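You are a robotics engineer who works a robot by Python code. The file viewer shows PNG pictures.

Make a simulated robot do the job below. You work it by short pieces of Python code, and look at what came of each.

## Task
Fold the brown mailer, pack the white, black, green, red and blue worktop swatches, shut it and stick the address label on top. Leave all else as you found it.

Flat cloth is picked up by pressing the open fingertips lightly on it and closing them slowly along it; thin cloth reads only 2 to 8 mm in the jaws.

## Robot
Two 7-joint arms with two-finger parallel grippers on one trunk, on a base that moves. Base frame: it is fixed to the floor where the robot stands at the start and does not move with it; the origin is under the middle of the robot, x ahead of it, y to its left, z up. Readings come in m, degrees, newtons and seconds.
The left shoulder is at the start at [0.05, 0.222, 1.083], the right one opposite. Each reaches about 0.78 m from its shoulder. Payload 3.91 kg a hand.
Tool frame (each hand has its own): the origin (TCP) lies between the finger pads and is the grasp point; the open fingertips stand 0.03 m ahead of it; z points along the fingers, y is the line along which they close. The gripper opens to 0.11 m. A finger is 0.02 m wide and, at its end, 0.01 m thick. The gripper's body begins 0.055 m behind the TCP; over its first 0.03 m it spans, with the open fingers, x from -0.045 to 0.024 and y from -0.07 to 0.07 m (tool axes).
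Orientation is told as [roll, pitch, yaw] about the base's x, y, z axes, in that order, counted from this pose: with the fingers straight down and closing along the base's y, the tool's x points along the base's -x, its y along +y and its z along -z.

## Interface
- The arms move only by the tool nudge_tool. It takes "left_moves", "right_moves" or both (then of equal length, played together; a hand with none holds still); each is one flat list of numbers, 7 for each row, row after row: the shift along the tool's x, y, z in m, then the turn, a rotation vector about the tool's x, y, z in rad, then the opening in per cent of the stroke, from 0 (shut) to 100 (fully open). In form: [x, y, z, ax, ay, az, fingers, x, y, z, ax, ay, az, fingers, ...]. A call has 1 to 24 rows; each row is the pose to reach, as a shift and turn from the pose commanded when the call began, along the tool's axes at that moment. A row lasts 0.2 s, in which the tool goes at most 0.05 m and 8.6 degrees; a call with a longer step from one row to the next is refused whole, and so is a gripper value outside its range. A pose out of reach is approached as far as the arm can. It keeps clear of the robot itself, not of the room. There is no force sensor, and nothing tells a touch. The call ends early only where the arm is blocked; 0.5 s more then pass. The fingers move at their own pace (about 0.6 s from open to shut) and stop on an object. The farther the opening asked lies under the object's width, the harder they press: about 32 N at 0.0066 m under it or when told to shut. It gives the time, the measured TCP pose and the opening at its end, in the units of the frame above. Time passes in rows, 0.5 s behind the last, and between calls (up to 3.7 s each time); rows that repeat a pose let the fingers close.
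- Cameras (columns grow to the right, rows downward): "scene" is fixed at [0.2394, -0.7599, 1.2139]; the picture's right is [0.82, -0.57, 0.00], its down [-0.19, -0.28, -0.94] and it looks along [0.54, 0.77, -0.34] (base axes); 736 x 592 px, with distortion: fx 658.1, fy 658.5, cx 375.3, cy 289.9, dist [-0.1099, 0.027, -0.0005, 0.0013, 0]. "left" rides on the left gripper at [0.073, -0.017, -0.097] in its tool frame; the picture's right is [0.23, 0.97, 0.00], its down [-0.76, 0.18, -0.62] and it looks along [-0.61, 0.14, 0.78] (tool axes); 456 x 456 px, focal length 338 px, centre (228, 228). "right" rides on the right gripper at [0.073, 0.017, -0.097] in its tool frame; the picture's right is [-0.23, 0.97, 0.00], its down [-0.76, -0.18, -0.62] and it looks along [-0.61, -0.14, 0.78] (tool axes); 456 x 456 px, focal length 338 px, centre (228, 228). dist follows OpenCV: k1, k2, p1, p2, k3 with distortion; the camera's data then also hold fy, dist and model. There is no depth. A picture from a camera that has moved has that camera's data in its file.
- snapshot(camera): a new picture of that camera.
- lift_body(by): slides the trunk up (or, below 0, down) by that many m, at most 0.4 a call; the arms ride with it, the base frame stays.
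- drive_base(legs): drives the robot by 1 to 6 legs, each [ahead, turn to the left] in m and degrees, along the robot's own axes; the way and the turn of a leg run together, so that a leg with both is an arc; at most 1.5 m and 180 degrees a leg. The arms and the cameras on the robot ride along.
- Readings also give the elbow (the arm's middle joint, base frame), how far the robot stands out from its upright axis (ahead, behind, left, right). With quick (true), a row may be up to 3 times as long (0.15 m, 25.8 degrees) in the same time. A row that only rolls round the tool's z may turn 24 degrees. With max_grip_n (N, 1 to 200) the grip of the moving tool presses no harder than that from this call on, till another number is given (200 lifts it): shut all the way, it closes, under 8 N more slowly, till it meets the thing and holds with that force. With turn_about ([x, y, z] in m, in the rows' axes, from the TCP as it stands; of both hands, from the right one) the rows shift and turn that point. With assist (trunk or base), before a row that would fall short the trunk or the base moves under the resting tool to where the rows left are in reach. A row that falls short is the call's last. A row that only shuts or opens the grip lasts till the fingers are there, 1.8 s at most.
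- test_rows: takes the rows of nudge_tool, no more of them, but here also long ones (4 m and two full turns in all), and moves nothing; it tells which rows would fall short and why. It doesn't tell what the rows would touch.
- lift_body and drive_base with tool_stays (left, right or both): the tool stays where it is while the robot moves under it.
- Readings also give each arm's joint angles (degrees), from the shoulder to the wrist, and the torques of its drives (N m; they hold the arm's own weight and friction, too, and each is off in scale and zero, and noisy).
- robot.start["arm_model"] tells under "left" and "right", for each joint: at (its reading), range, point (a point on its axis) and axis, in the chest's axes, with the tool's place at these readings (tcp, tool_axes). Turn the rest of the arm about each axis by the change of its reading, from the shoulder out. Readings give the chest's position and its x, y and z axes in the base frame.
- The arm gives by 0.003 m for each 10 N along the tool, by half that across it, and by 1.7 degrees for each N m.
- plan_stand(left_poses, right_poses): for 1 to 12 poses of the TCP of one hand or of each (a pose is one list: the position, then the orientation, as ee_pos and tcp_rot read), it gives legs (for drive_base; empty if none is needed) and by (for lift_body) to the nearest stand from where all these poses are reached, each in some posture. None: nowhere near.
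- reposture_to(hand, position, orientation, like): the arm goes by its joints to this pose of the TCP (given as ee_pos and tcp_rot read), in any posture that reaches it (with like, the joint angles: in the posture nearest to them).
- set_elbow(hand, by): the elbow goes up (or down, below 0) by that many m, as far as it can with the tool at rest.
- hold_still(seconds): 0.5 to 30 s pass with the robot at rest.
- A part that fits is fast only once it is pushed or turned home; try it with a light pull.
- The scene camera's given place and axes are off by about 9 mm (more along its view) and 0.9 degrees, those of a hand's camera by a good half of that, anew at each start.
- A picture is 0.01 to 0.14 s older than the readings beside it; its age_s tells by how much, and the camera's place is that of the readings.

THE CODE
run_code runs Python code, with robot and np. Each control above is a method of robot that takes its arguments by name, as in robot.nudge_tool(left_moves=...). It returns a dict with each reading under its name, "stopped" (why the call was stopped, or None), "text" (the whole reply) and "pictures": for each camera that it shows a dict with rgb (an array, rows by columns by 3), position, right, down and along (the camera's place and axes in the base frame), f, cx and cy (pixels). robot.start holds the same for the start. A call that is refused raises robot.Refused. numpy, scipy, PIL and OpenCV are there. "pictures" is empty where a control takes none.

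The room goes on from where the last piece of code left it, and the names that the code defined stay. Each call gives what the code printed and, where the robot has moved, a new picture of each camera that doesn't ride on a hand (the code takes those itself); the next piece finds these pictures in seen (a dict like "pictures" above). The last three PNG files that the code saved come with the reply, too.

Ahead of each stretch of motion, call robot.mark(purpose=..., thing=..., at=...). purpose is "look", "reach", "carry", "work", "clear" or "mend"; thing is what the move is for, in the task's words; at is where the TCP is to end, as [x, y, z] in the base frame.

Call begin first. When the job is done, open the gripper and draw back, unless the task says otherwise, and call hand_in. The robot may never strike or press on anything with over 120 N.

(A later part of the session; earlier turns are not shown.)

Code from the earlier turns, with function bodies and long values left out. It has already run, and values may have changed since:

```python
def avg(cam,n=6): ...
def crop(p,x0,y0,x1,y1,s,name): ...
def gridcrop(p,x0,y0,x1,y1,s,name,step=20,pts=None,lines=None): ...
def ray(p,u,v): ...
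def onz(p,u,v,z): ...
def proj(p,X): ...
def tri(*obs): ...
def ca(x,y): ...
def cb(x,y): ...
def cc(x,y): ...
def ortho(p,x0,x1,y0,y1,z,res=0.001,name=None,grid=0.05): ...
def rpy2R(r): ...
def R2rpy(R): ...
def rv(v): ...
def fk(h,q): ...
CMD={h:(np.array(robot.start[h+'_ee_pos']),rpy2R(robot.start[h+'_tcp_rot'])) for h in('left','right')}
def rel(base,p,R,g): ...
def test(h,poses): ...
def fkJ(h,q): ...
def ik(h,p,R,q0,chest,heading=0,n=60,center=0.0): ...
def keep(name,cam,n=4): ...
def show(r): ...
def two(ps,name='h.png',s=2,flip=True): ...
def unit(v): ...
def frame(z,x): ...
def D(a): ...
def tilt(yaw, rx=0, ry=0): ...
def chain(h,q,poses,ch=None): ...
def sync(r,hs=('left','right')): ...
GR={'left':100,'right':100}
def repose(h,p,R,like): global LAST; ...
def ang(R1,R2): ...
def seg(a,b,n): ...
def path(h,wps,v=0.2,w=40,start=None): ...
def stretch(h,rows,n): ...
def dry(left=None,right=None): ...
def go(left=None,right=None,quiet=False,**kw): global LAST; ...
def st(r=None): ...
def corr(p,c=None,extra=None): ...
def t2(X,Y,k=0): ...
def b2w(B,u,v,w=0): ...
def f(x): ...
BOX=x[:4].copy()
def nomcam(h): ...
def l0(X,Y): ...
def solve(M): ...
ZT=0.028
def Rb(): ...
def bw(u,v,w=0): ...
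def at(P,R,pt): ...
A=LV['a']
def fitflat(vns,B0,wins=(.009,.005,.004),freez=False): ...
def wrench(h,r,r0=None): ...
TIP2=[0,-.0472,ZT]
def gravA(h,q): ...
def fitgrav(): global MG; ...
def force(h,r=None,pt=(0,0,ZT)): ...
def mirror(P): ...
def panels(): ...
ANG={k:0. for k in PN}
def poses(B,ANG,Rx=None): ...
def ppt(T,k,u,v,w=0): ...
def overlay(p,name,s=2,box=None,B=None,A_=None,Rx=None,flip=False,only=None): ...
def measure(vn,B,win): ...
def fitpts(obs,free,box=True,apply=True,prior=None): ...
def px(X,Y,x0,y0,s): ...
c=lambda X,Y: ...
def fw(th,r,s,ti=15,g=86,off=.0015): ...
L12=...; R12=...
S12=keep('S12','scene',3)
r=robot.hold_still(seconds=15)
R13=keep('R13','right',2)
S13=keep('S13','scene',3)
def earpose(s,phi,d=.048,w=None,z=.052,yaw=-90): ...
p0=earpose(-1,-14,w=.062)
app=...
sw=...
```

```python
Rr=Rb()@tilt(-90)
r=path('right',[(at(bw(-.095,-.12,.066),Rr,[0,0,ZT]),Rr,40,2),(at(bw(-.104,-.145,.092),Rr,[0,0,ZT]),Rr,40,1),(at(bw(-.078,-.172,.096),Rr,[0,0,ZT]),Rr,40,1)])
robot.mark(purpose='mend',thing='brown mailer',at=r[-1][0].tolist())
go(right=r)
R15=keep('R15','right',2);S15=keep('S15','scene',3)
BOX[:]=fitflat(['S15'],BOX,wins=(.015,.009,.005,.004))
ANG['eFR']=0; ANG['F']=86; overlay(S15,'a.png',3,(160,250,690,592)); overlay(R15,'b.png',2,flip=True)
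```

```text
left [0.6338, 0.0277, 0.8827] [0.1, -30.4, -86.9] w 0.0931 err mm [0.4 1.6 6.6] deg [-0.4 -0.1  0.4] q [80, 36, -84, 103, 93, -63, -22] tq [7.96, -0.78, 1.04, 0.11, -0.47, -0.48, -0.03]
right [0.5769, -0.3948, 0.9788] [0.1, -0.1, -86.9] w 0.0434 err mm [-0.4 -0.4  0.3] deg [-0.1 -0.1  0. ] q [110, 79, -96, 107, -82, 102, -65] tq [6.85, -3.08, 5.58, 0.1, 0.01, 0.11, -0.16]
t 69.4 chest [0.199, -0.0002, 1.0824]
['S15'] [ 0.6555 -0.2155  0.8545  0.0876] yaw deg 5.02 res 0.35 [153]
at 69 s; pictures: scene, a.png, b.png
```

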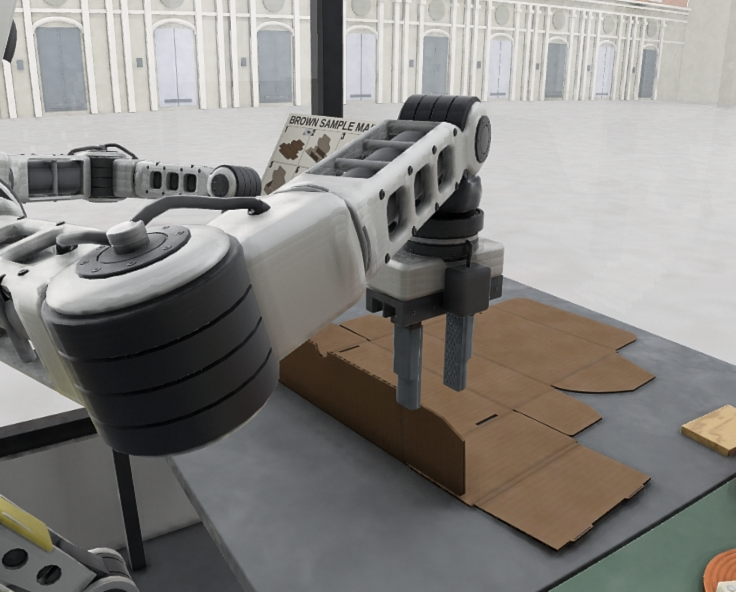

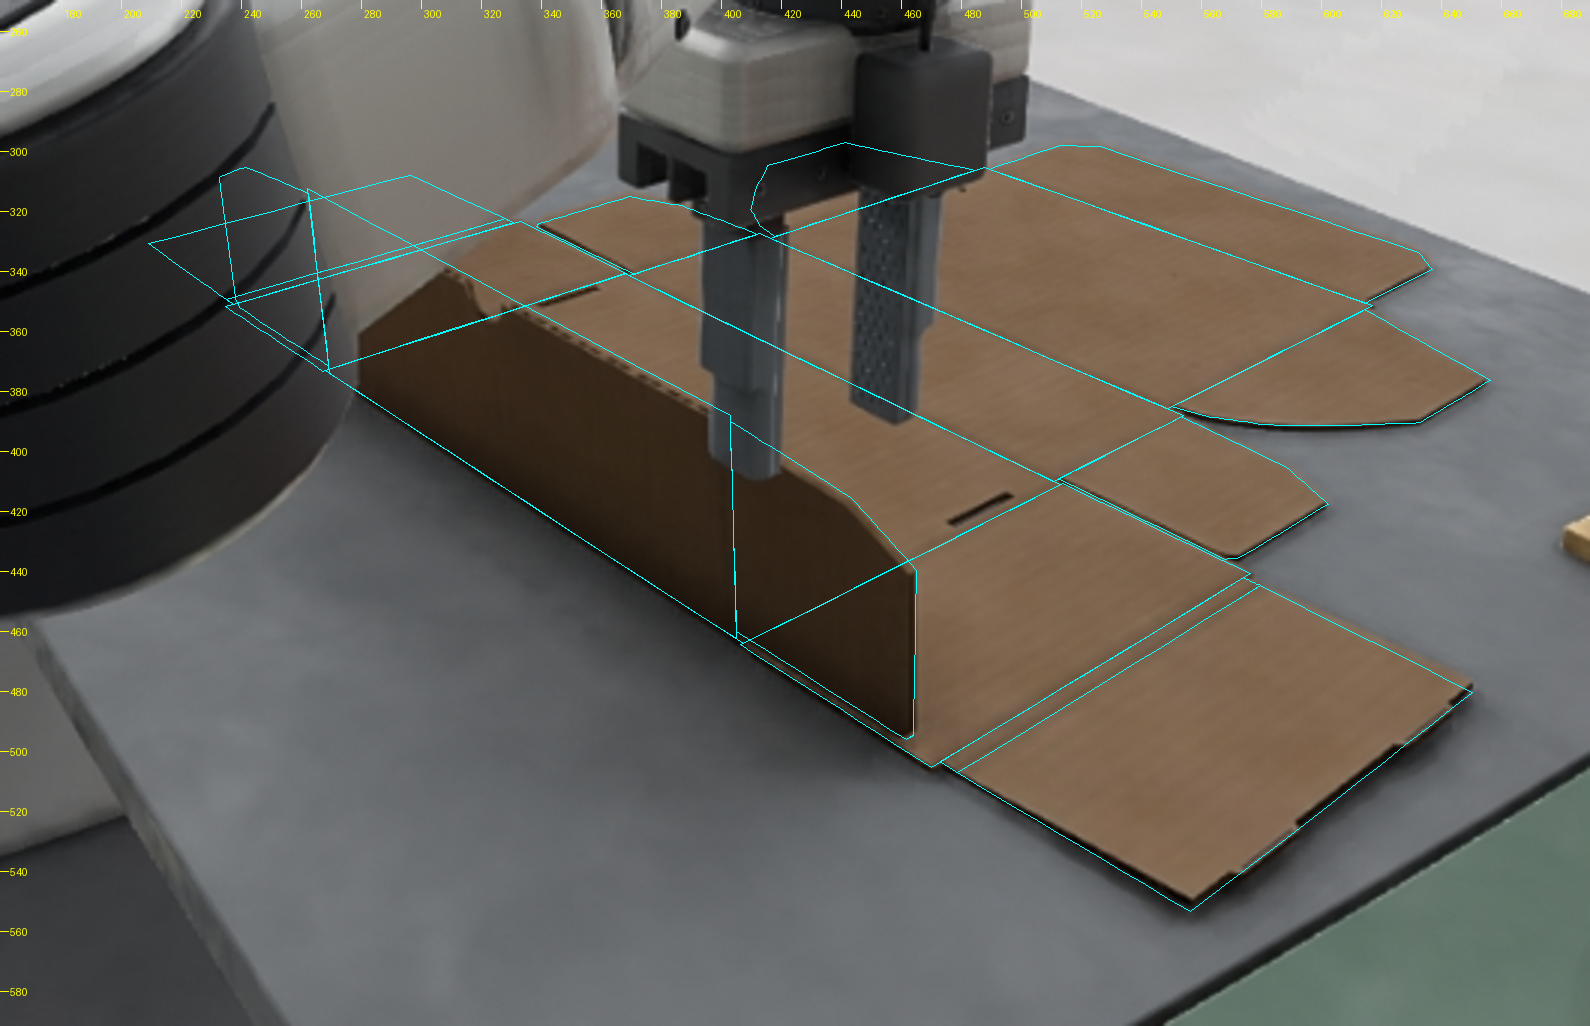

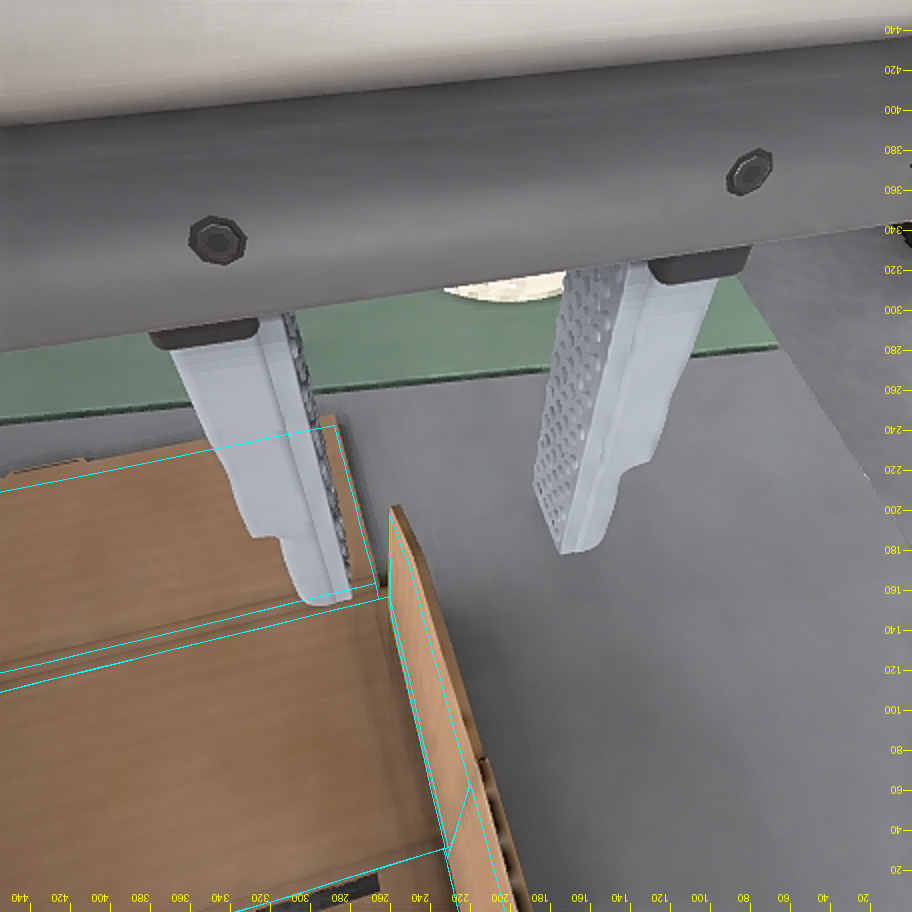

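```python
def onpanel(k,uv,z,x,g=0,tip=ZT,B=None,n=1,**an):
    T=poses(BOX if B is None else B,{**ANG,**an}); R=T[k][0]@frame(z,x)
    return (at(ppt(T,k,*uv),R,[0,0,tip]),R,g,n)
def ear(phi,g=2,lag=0):
    p=onpanel('eFR',(-.131,-.170),[1,0,0],[0,1,0],g,F=88,eFR=phi)
    if lag: R=p[1]@rv([0,0,D(lag)]); p=(p[0],R,g,1)
    return p
p0=ear(0,25)
app=path('right',[(p0[0]+[0,0,.02],p0[1],30,1),(p0[0],None,20,1),(None,None,2,1)])
sw=path('right',[ear(f) for f in np.arange(8,113,8)]+[ear(124,7,12),ear(134,11,22),ear(144,15,32)],start=app[-1])
print(R2rpy(sw[-1][1]),R2rpy(sw[-4][1]))
if 'short' not in dry(right=app+sw):
    robot.mark(purpose='reach',thing='brown mailer',at=p0[0].tolist())
    go(right=app,quiet=True)
    robot.mark(purpose='work',thing='brown mailer',at=sw[-1][0].tolist())
    go(right=sw); print(force('right'))
    R16=keep('R16','right',1);S16=keep('S16','scene',1)
    ANG['eFR']=140; ANG['F']=88; overlay(S16,'a.png',3,(160,250,690,592)); overlay(R16,'b.png',2,flip=True)
```

```text
[-0.7495 -1.8543 27.0314] [-0.7495 -1.8543 27.0314]
dry 20 rows: every row is in reach
left [0.6339, 0.0279, 0.8827] [0.1, -30.5, -87.0] w 0.0931 err mm [0.5 1.8 6.6] deg [-0.5 -0.1  0.3] q [80, 36, -84, 103, 94, -63, -23] tq [7.38, -1.23, 0.83, -0.01, -0.36, -0.42, 0.0]
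right [0.6069, -0.3068, 0.9316] [-0.9, -2.1, 27.2] w 0.0164 err mm [-0.   0.1 -0.6] deg [-0.  -0.3  0.2] q [106, 68, -101, 112, -85, 90, -164] tq [8.1, -1.88, 5.54, -0.17, 0.36, 0.2, -0.16]
t 75.7 chest [0.1976, 0.0008, 1.0803]
[-3.1 -0.  -0.5]
at 76 s; pictures: scene, a.png, b.png
```

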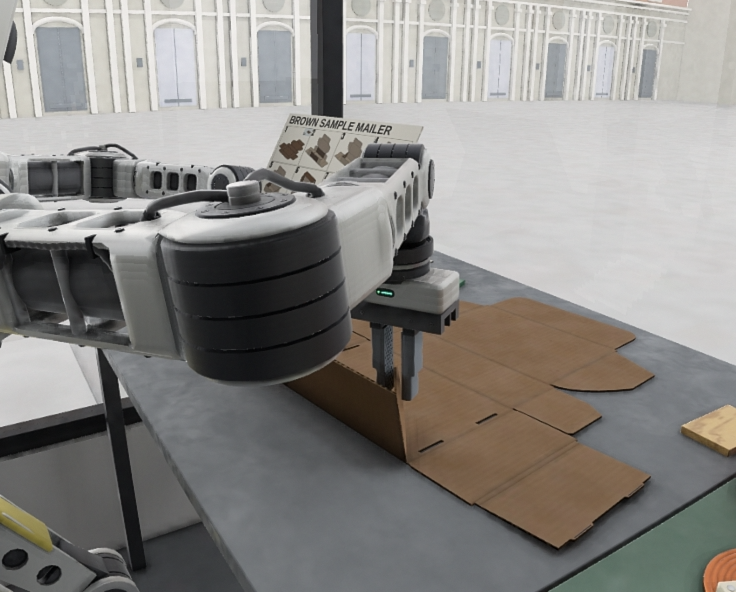

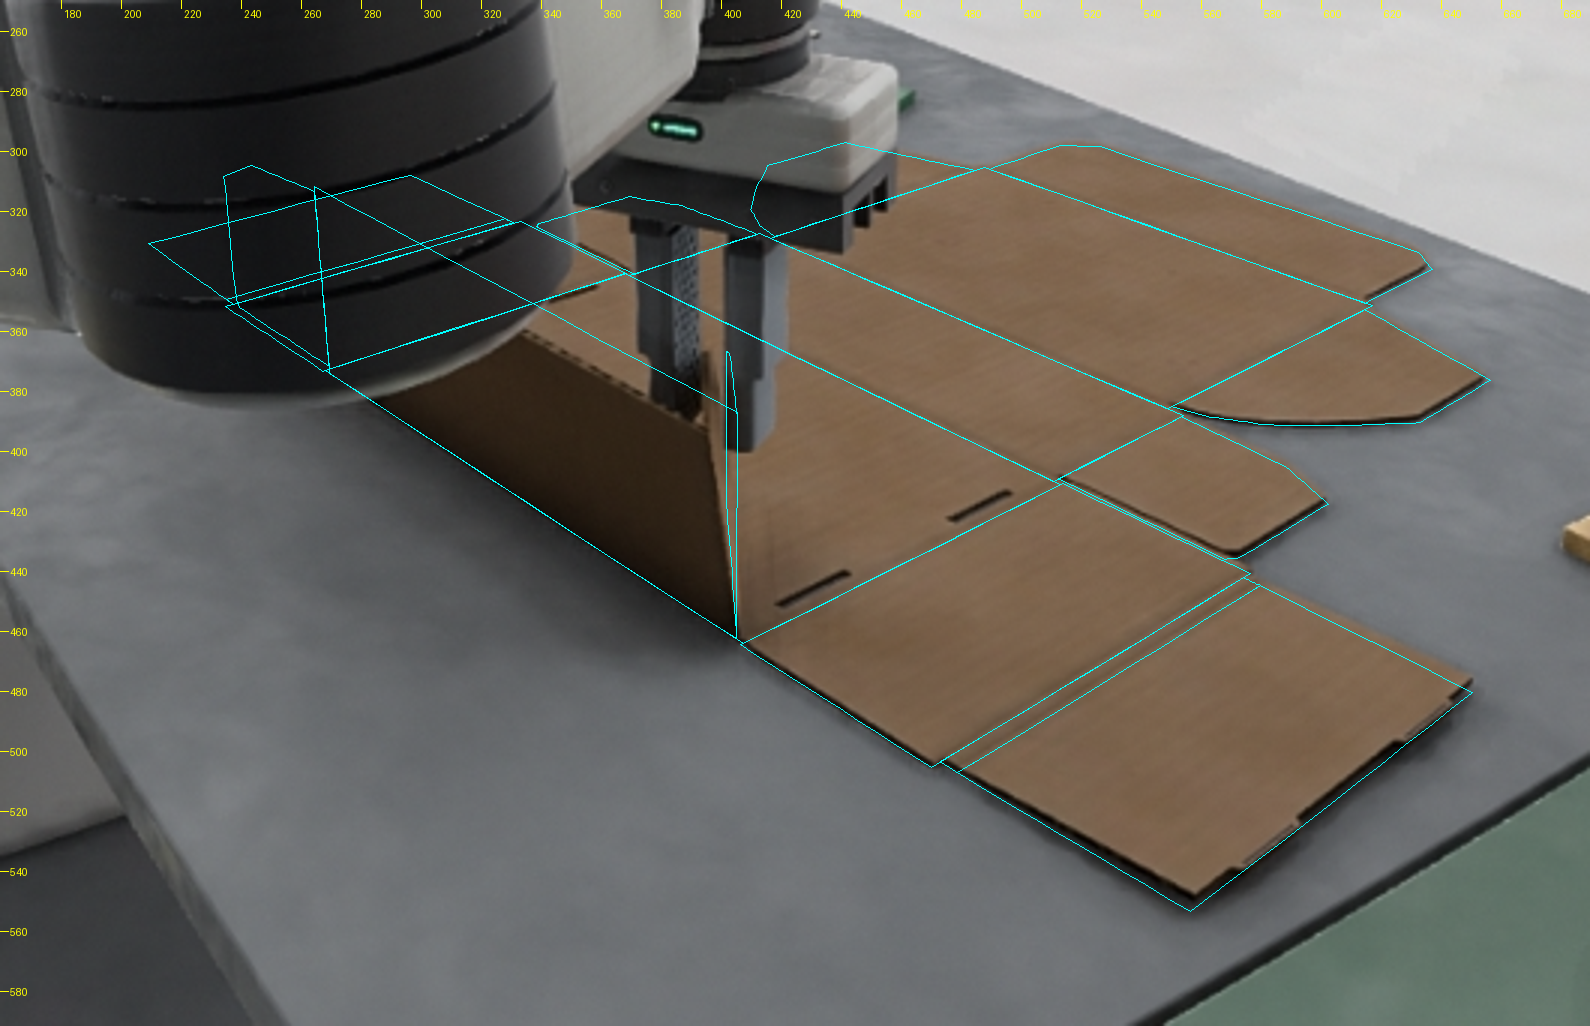

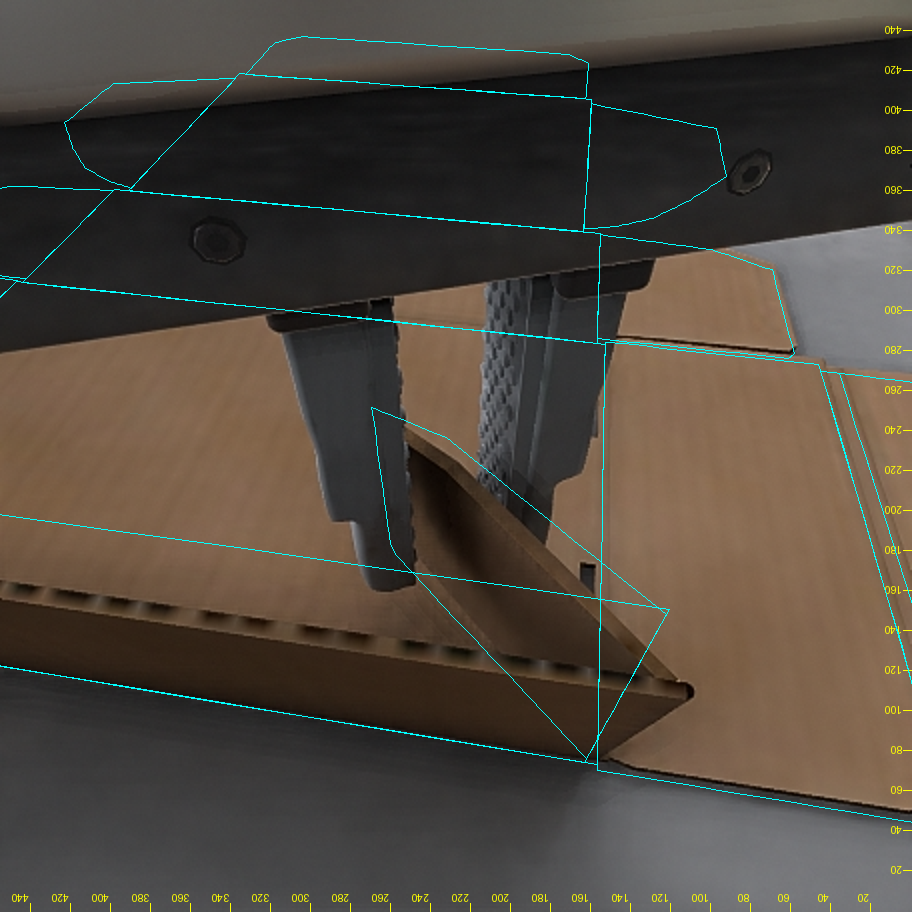

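```python
fitpts([('R16','F',(-.1639,-.124,0),t2(686,690)),('R16','eFR',(-.158,-.1755,0),t2(457,466)),('R16','eFR',(-.1455,-.2013,0),t2(403,433)),('S16','F',(-.1639,-.124,0),c(706,430))],['F','eFR'],box=False)
```

```text
{'F': np.float64(79.5), 'eFR': np.float64(134.5)} [ 0.6555 -0.2155  0.8545  0.0876] yaw 5.02 res [ 7.4 -0.8  0.1  4.4  8.2 15.3  0.5 -0.6]
at 76 s; pictures: none, as the robot has not moved
```

```python
P,R=CMD['right']
go(right=path('right',[(P+Rb()@np.array([-.001,.007,0]),rv([0,0,D(3)])@R,18,2)]),quiet=True); print(force('right'))
R17=keep('R17','right',1)
LAST=robot.hold_still(seconds=10); print(force('right'))
R18=keep('R18','right',1)
def ear2(phi,yaw,g,dz=0):
    p=onpanel('eFR',(-.131,-.170),[1,0,0],[0,1,0],g,F=85,eFR=phi); return (p[0]+[0,0,dz],Rb()@tilt(yaw),g,1)
r=path('right',[ear2(125,18,30),ear2(102,10,42),ear2(85,3,48,.015),ear2(82,0,50,.05)])
robot.mark(purpose='clear',thing='brown mailer',at=r[-1][0].tolist())
go(right=r); R19=keep('R19','right',2); S19=keep('S19','scene',2)
ANG['eFR']=85; ANG['F']=83; two([R17,R18]); overlay(S19,'a.png',3,(160,250,690,592)); overlay(R19,'b.png',2,flip=True)
```

```text
[-2.8  0.3 -0. ]
[-2.5 -0.1  0.4]
left [0.6339, 0.0278, 0.8827] [0.1, -30.5, -87.0] w 0.0931 err mm [0.5 1.7 6.6] deg [-0.5 -0.1  0.3] q [80, 36, -84, 103, 94, -63, -23] tq [8.01, -1.09, 0.84, -0.08, -0.32, -0.45, 0.02]
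right [0.6248, -0.3486, 0.9854] [0.0, 0.0, 5.0] w 0.0548 err mm [-0.1  0.5  0.4] deg [ 0.  0. -0.] q [109, 67, -97, 100, -81, 100, -152] tq [8.71, -2.67, 5.59, -0.49, 0.03, 0.13, -0.12]
t 88.2 chest [0.1976, 0.0008, 1.0803]
at 88 s; pictures: scene, h.png, a.png, b.png
```

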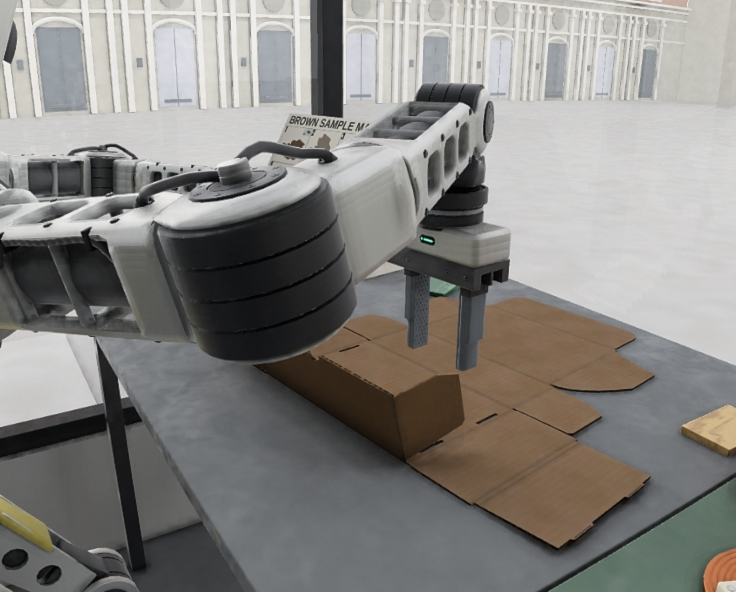

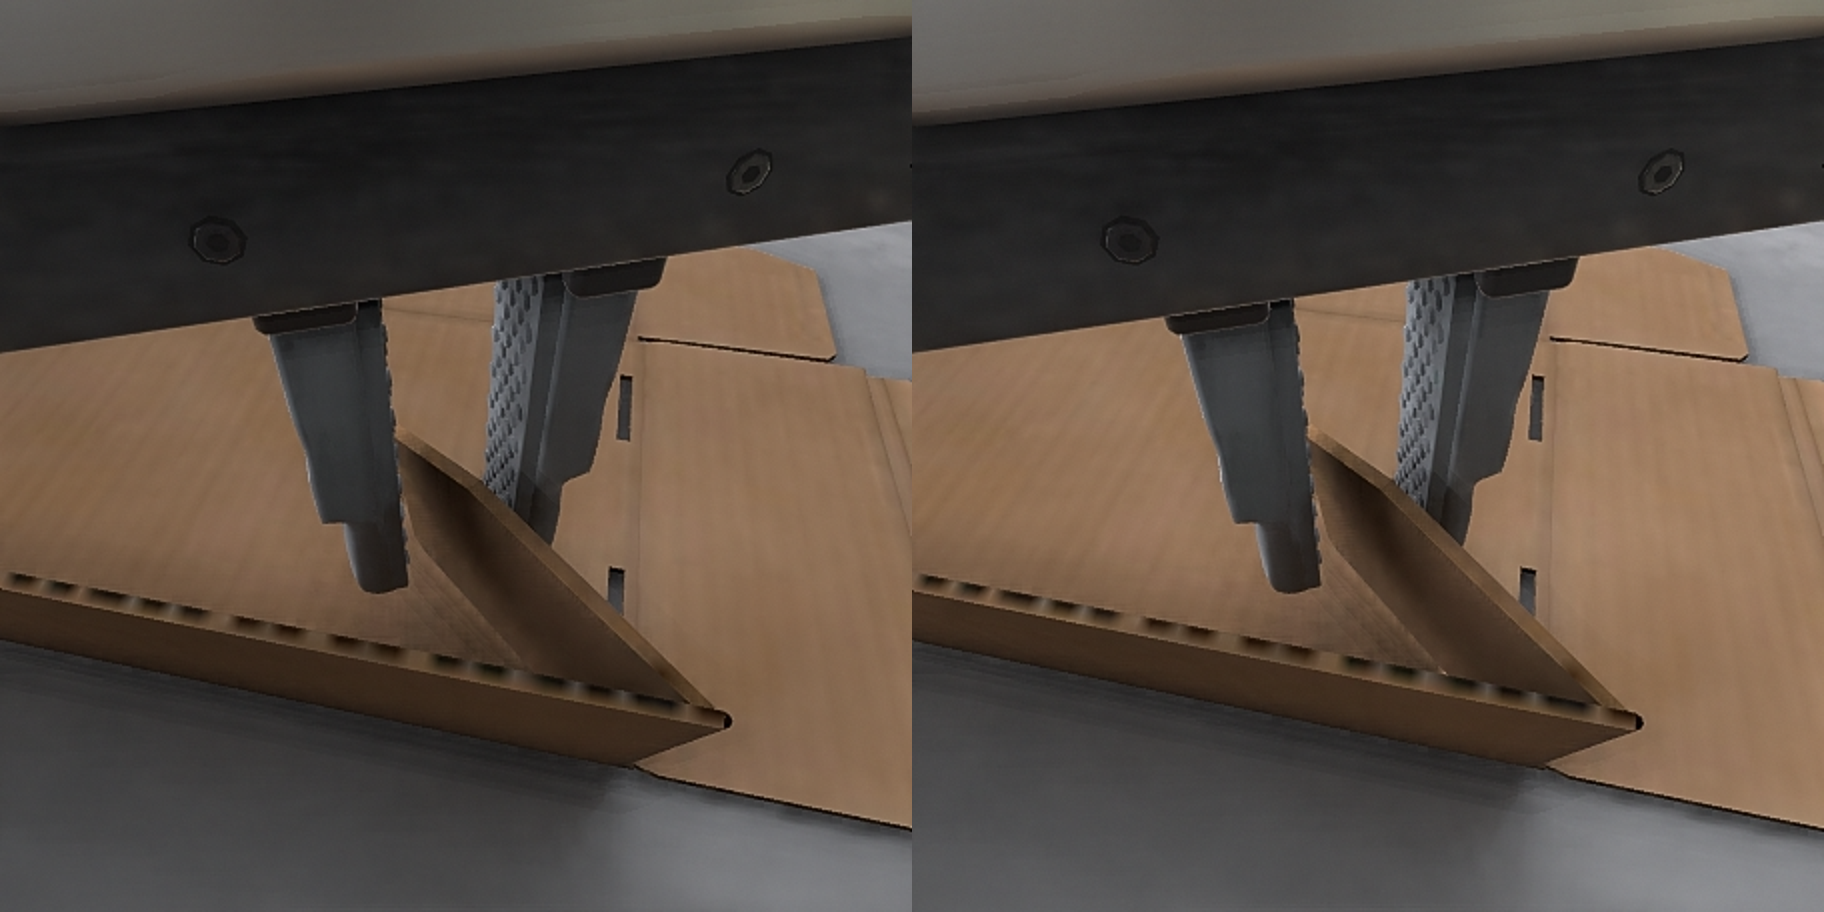

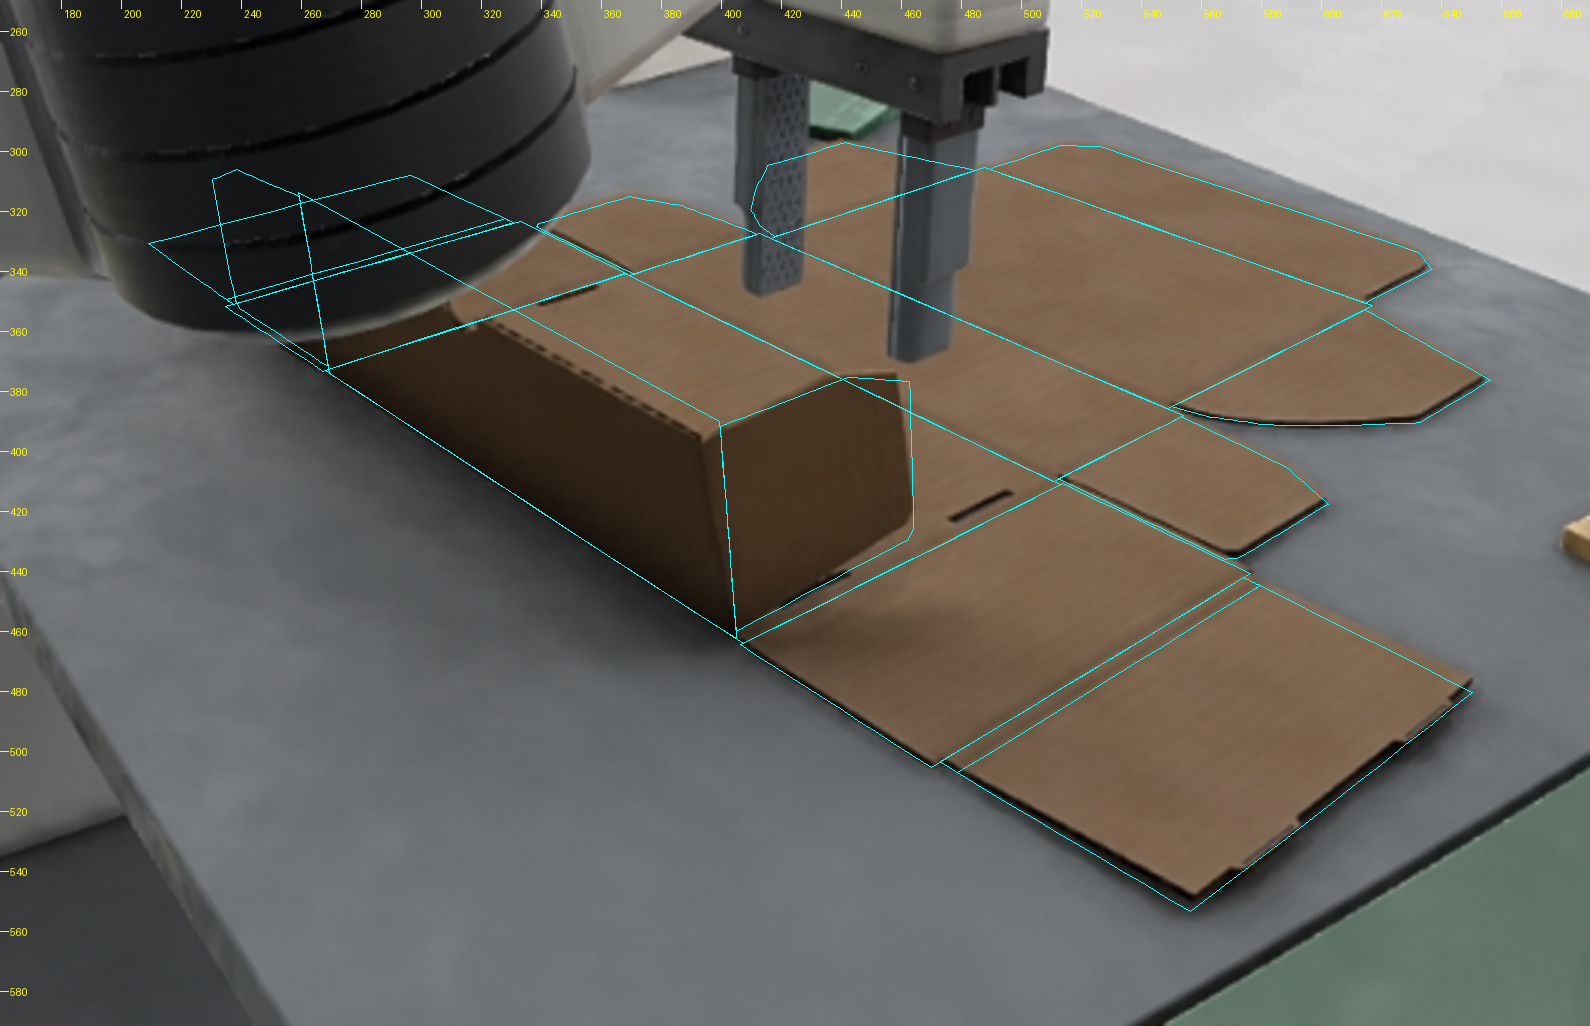

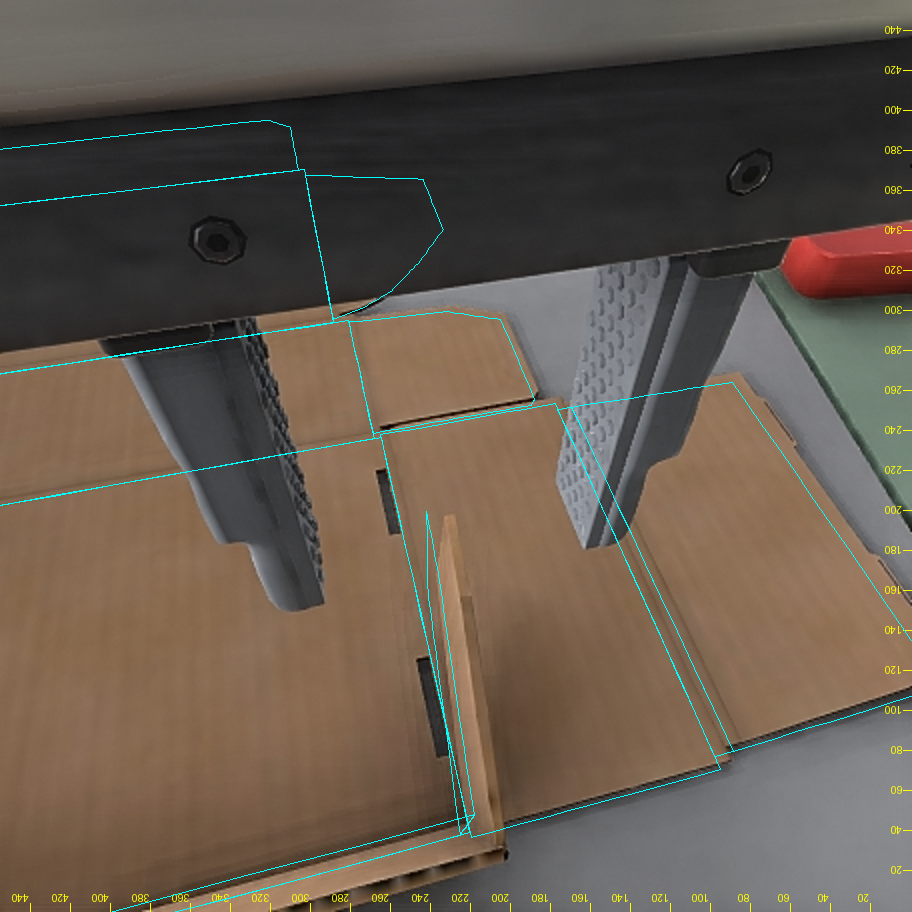

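```python
ANG['F']=78; ANG['eFR']=84
B0=BOX.copy(); B1=np.array([0.555,-0.155,BOX[2],0.0])
Pc=CMD['left'][0]+CMD['left'][1]@np.array([.0097,0,ZT]); Rl=CMD['left'][1]
loc=rv([0,0,-B0[3]])@(Pc-B0[:3]); yaw0=R2rpy(Rl)[2]
def dragpose(s,sy):
    B=B0+(B1-B0)*np.array([s,sy,0,s]); R=rv([0,0,B[3]-B0[3]])@rv([0,0,D(yaw0+90)])@tilt(-90,-30+15*s)
    return (at(B[:3]+rv([0,0,B[3]])@loc,R,[.0097,0,ZT]),R,GR['left'],1)
l=path('left',[dragpose(s,sy) for s,sy in((.06,0),(.2,.02),(.38,.1),(.56,.25),(.73,.46),(.87,.7),(.96,.9),(1,1))])
r=stretch('right',path('right',[([0.67,-0.305,0.99],tilt(0,2.5),100)]),len(l))
print(loc,l[-1][0])
if 'short' not in dry(l,r):
    robot.mark(purpose='carry',thing='brown mailer',at=l[-1][0].tolist())
    go(l,r); print(force('left'))
    R20=keep('R20','right',2); S20=keep('S20','scene',2); L20=keep('L20','left',2)
    overlay(S20,'a.png',3,(100,230,630,592),B=B1); overlay(R20,'b.png',2,flip=True,B=B1); overlay(L20,'c.png',2,flip=True,B=B1)
```

```text
[-0.0011  0.237  -0.0075] [0.5538 0.0799 0.8766]
dry 8 rows: every row is in reach
left [0.5564, 0.0758, 0.8849] [0.1, -16.1, -91.8] w 0.0936 err mm [ 2.6 -4.1  8.3] deg [-1.1 -0.1  0.5] q [86, 42, -89, 121, 90, -74, -14] tq [7.11, 1.6, -0.72, 0.5, 0.12, -2.1, -0.03]
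right [0.6696, -0.3046, 0.9898] [2.5, 0.1, -0.1] w 0.1096 err mm [-0.4  0.4 -0.2] deg [ 0.   0.1 -0.1] q [108, 56, -97, 90, -78, 97, -145] tq [10.79, -2.06, 5.75, -0.32, 0.12, 0.07, -0.13]
t 90.2 chest [0.1985, -0.0007, 1.084]
[ -2.8   8.6 -13.1]
at 90 s; pictures: scene, a.png, b.png, c.png
```

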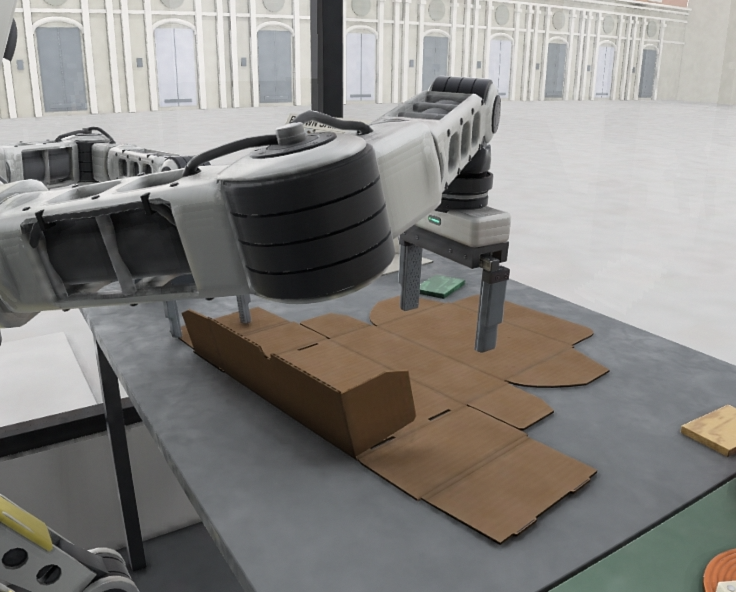

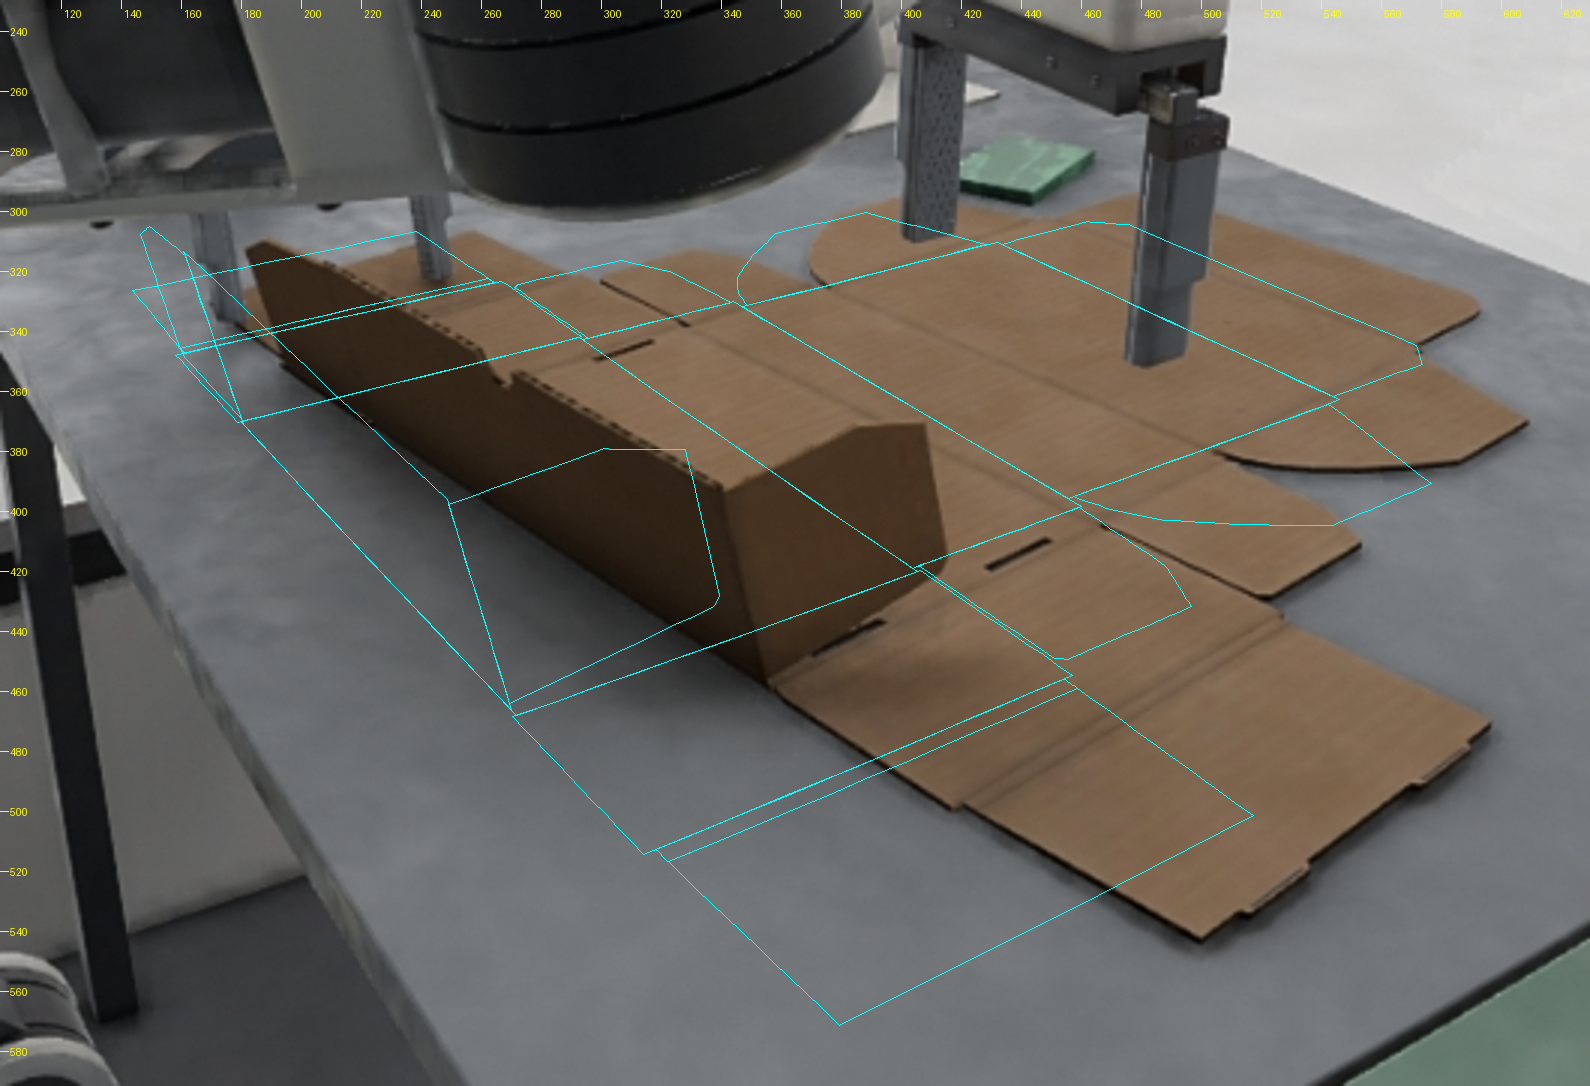

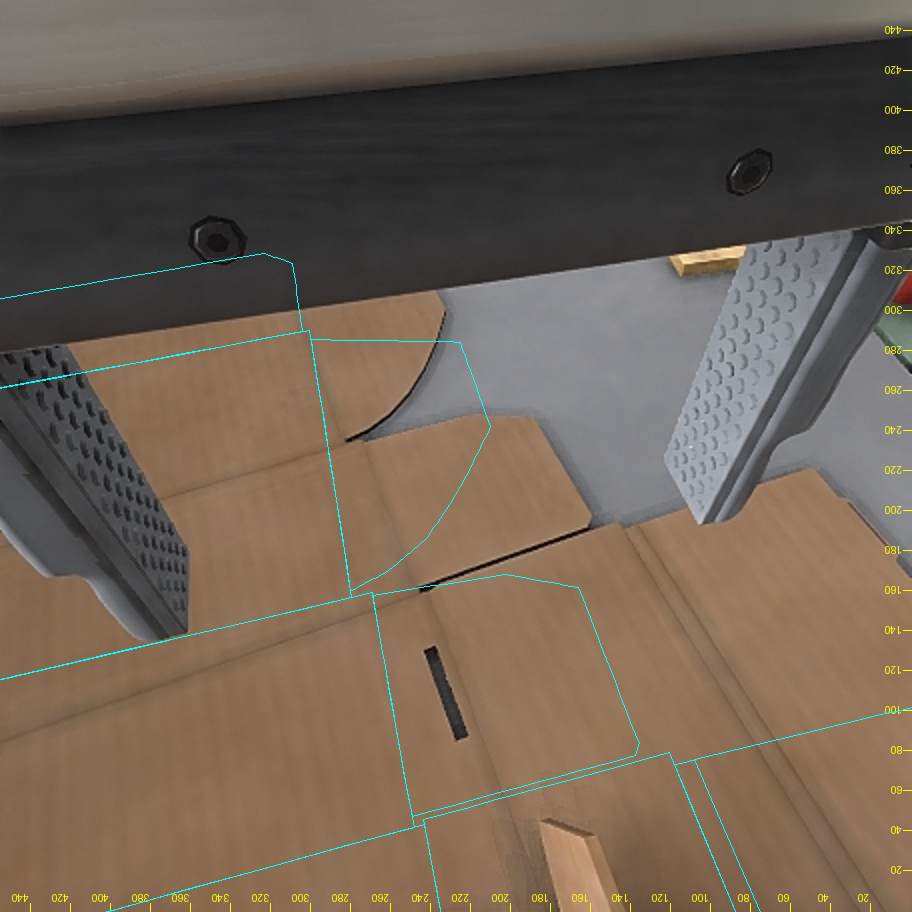

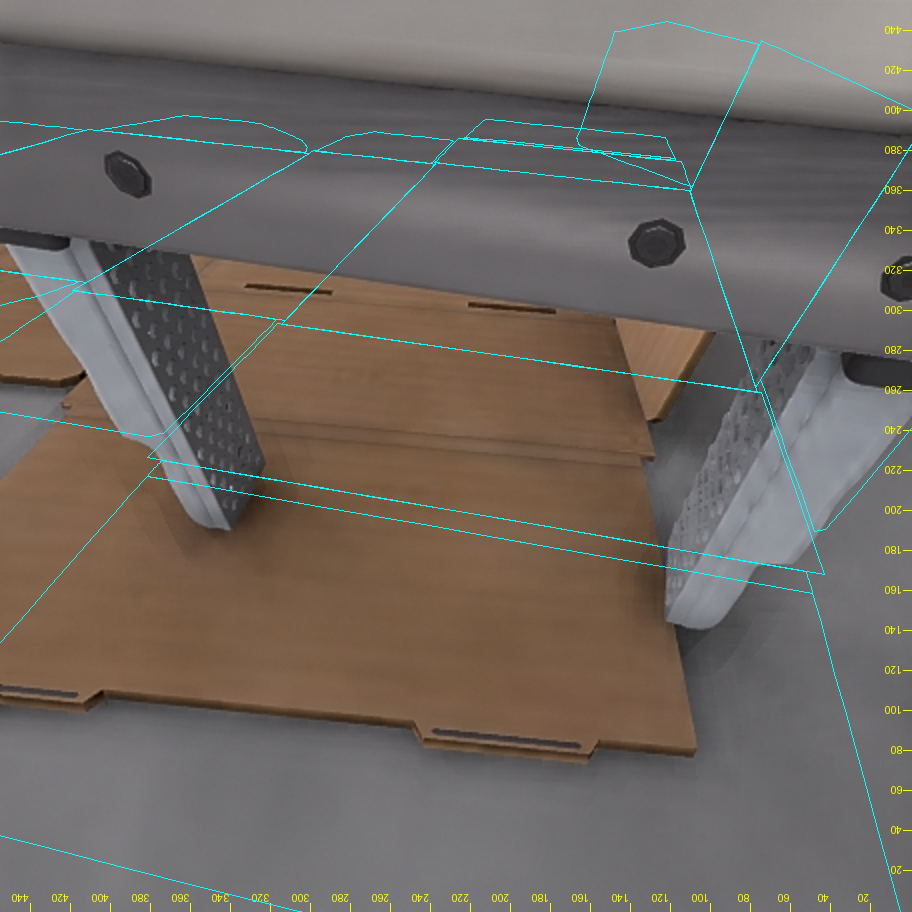

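```python
c2=lambda X,Y:px(X,Y,100,230,3)
fitpts([('S20','iR',(-.0755,-.2971,.0015),c2(1201,937)),('S20','iR',(.0755,-.2971,.0015),c2(1492,722)),('S20','dR',(.291,-.1903,.0015),c2(1528,420)),('S20','base',(.082,.124,.0015),c2(690,325)),('S20','base',(.082,-.124,.0015),c2(1101,523))],[],prior=[1,1,1])
BOX[:]=fitflat(['S20'],BOX); fitflat(['R20'],BOX); fitflat(['L20'],BOX)
Bj=fitflat(['S20','R20','L20'],BOX)
fitpts([('S20','F',(-.1639,-.124,0),c2(722,488)),('S20','eFR',(-.1455,-.2013,0),c2(922,425)),('S20','eFL',(-.1455,.2013,0),c2(248,249)),('R20','eFR',(-.1455,-.2013,0),t2(542,822))],['F','eFR','eFL'],box=False)
overlay(S20,'a.png',3,(100,230,630,592)); overlay(R20,'b.png',2,flip=True); overlay(L20,'c.png',2,flip=True)
```

```text
{} [ 0.6173 -0.1789  0.8545  0.1191] yaw 6.82 res [-0.   0.5  0.3 -0.1  1.6 -0.8 -0.2 -0.1 -1.6 -0.9]
['S20'] [ 0.6161 -0.1798  0.8545  0.1195] yaw deg 6.85 res 0.21 [209]
['R20'] [ 0.6176 -0.1824  0.8545  0.1178] yaw deg 6.75 res 0.32 [84]
['L20'] [ 0.6149 -0.1789  0.8545  0.1143] yaw deg 6.55 res 0.43 [41]
['S20', 'R20', 'L20'] [ 0.6167 -0.1794  0.8545  0.1178] yaw deg 6.75 res 0.7 [196, 37, 42]
{'F': np.float64(80.4), 'eFR': np.float64(86.6), 'eFL': np.float64(-4.2)} [ 0.6161 -0.1798  0.8545  0.1195] yaw 6.85 res [ 4.  -4.5  1.7 -1.3 -0.4 -1.1 -0.1 -1. ]
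at 90 s; pictures: a.png, b.png, c.png
```

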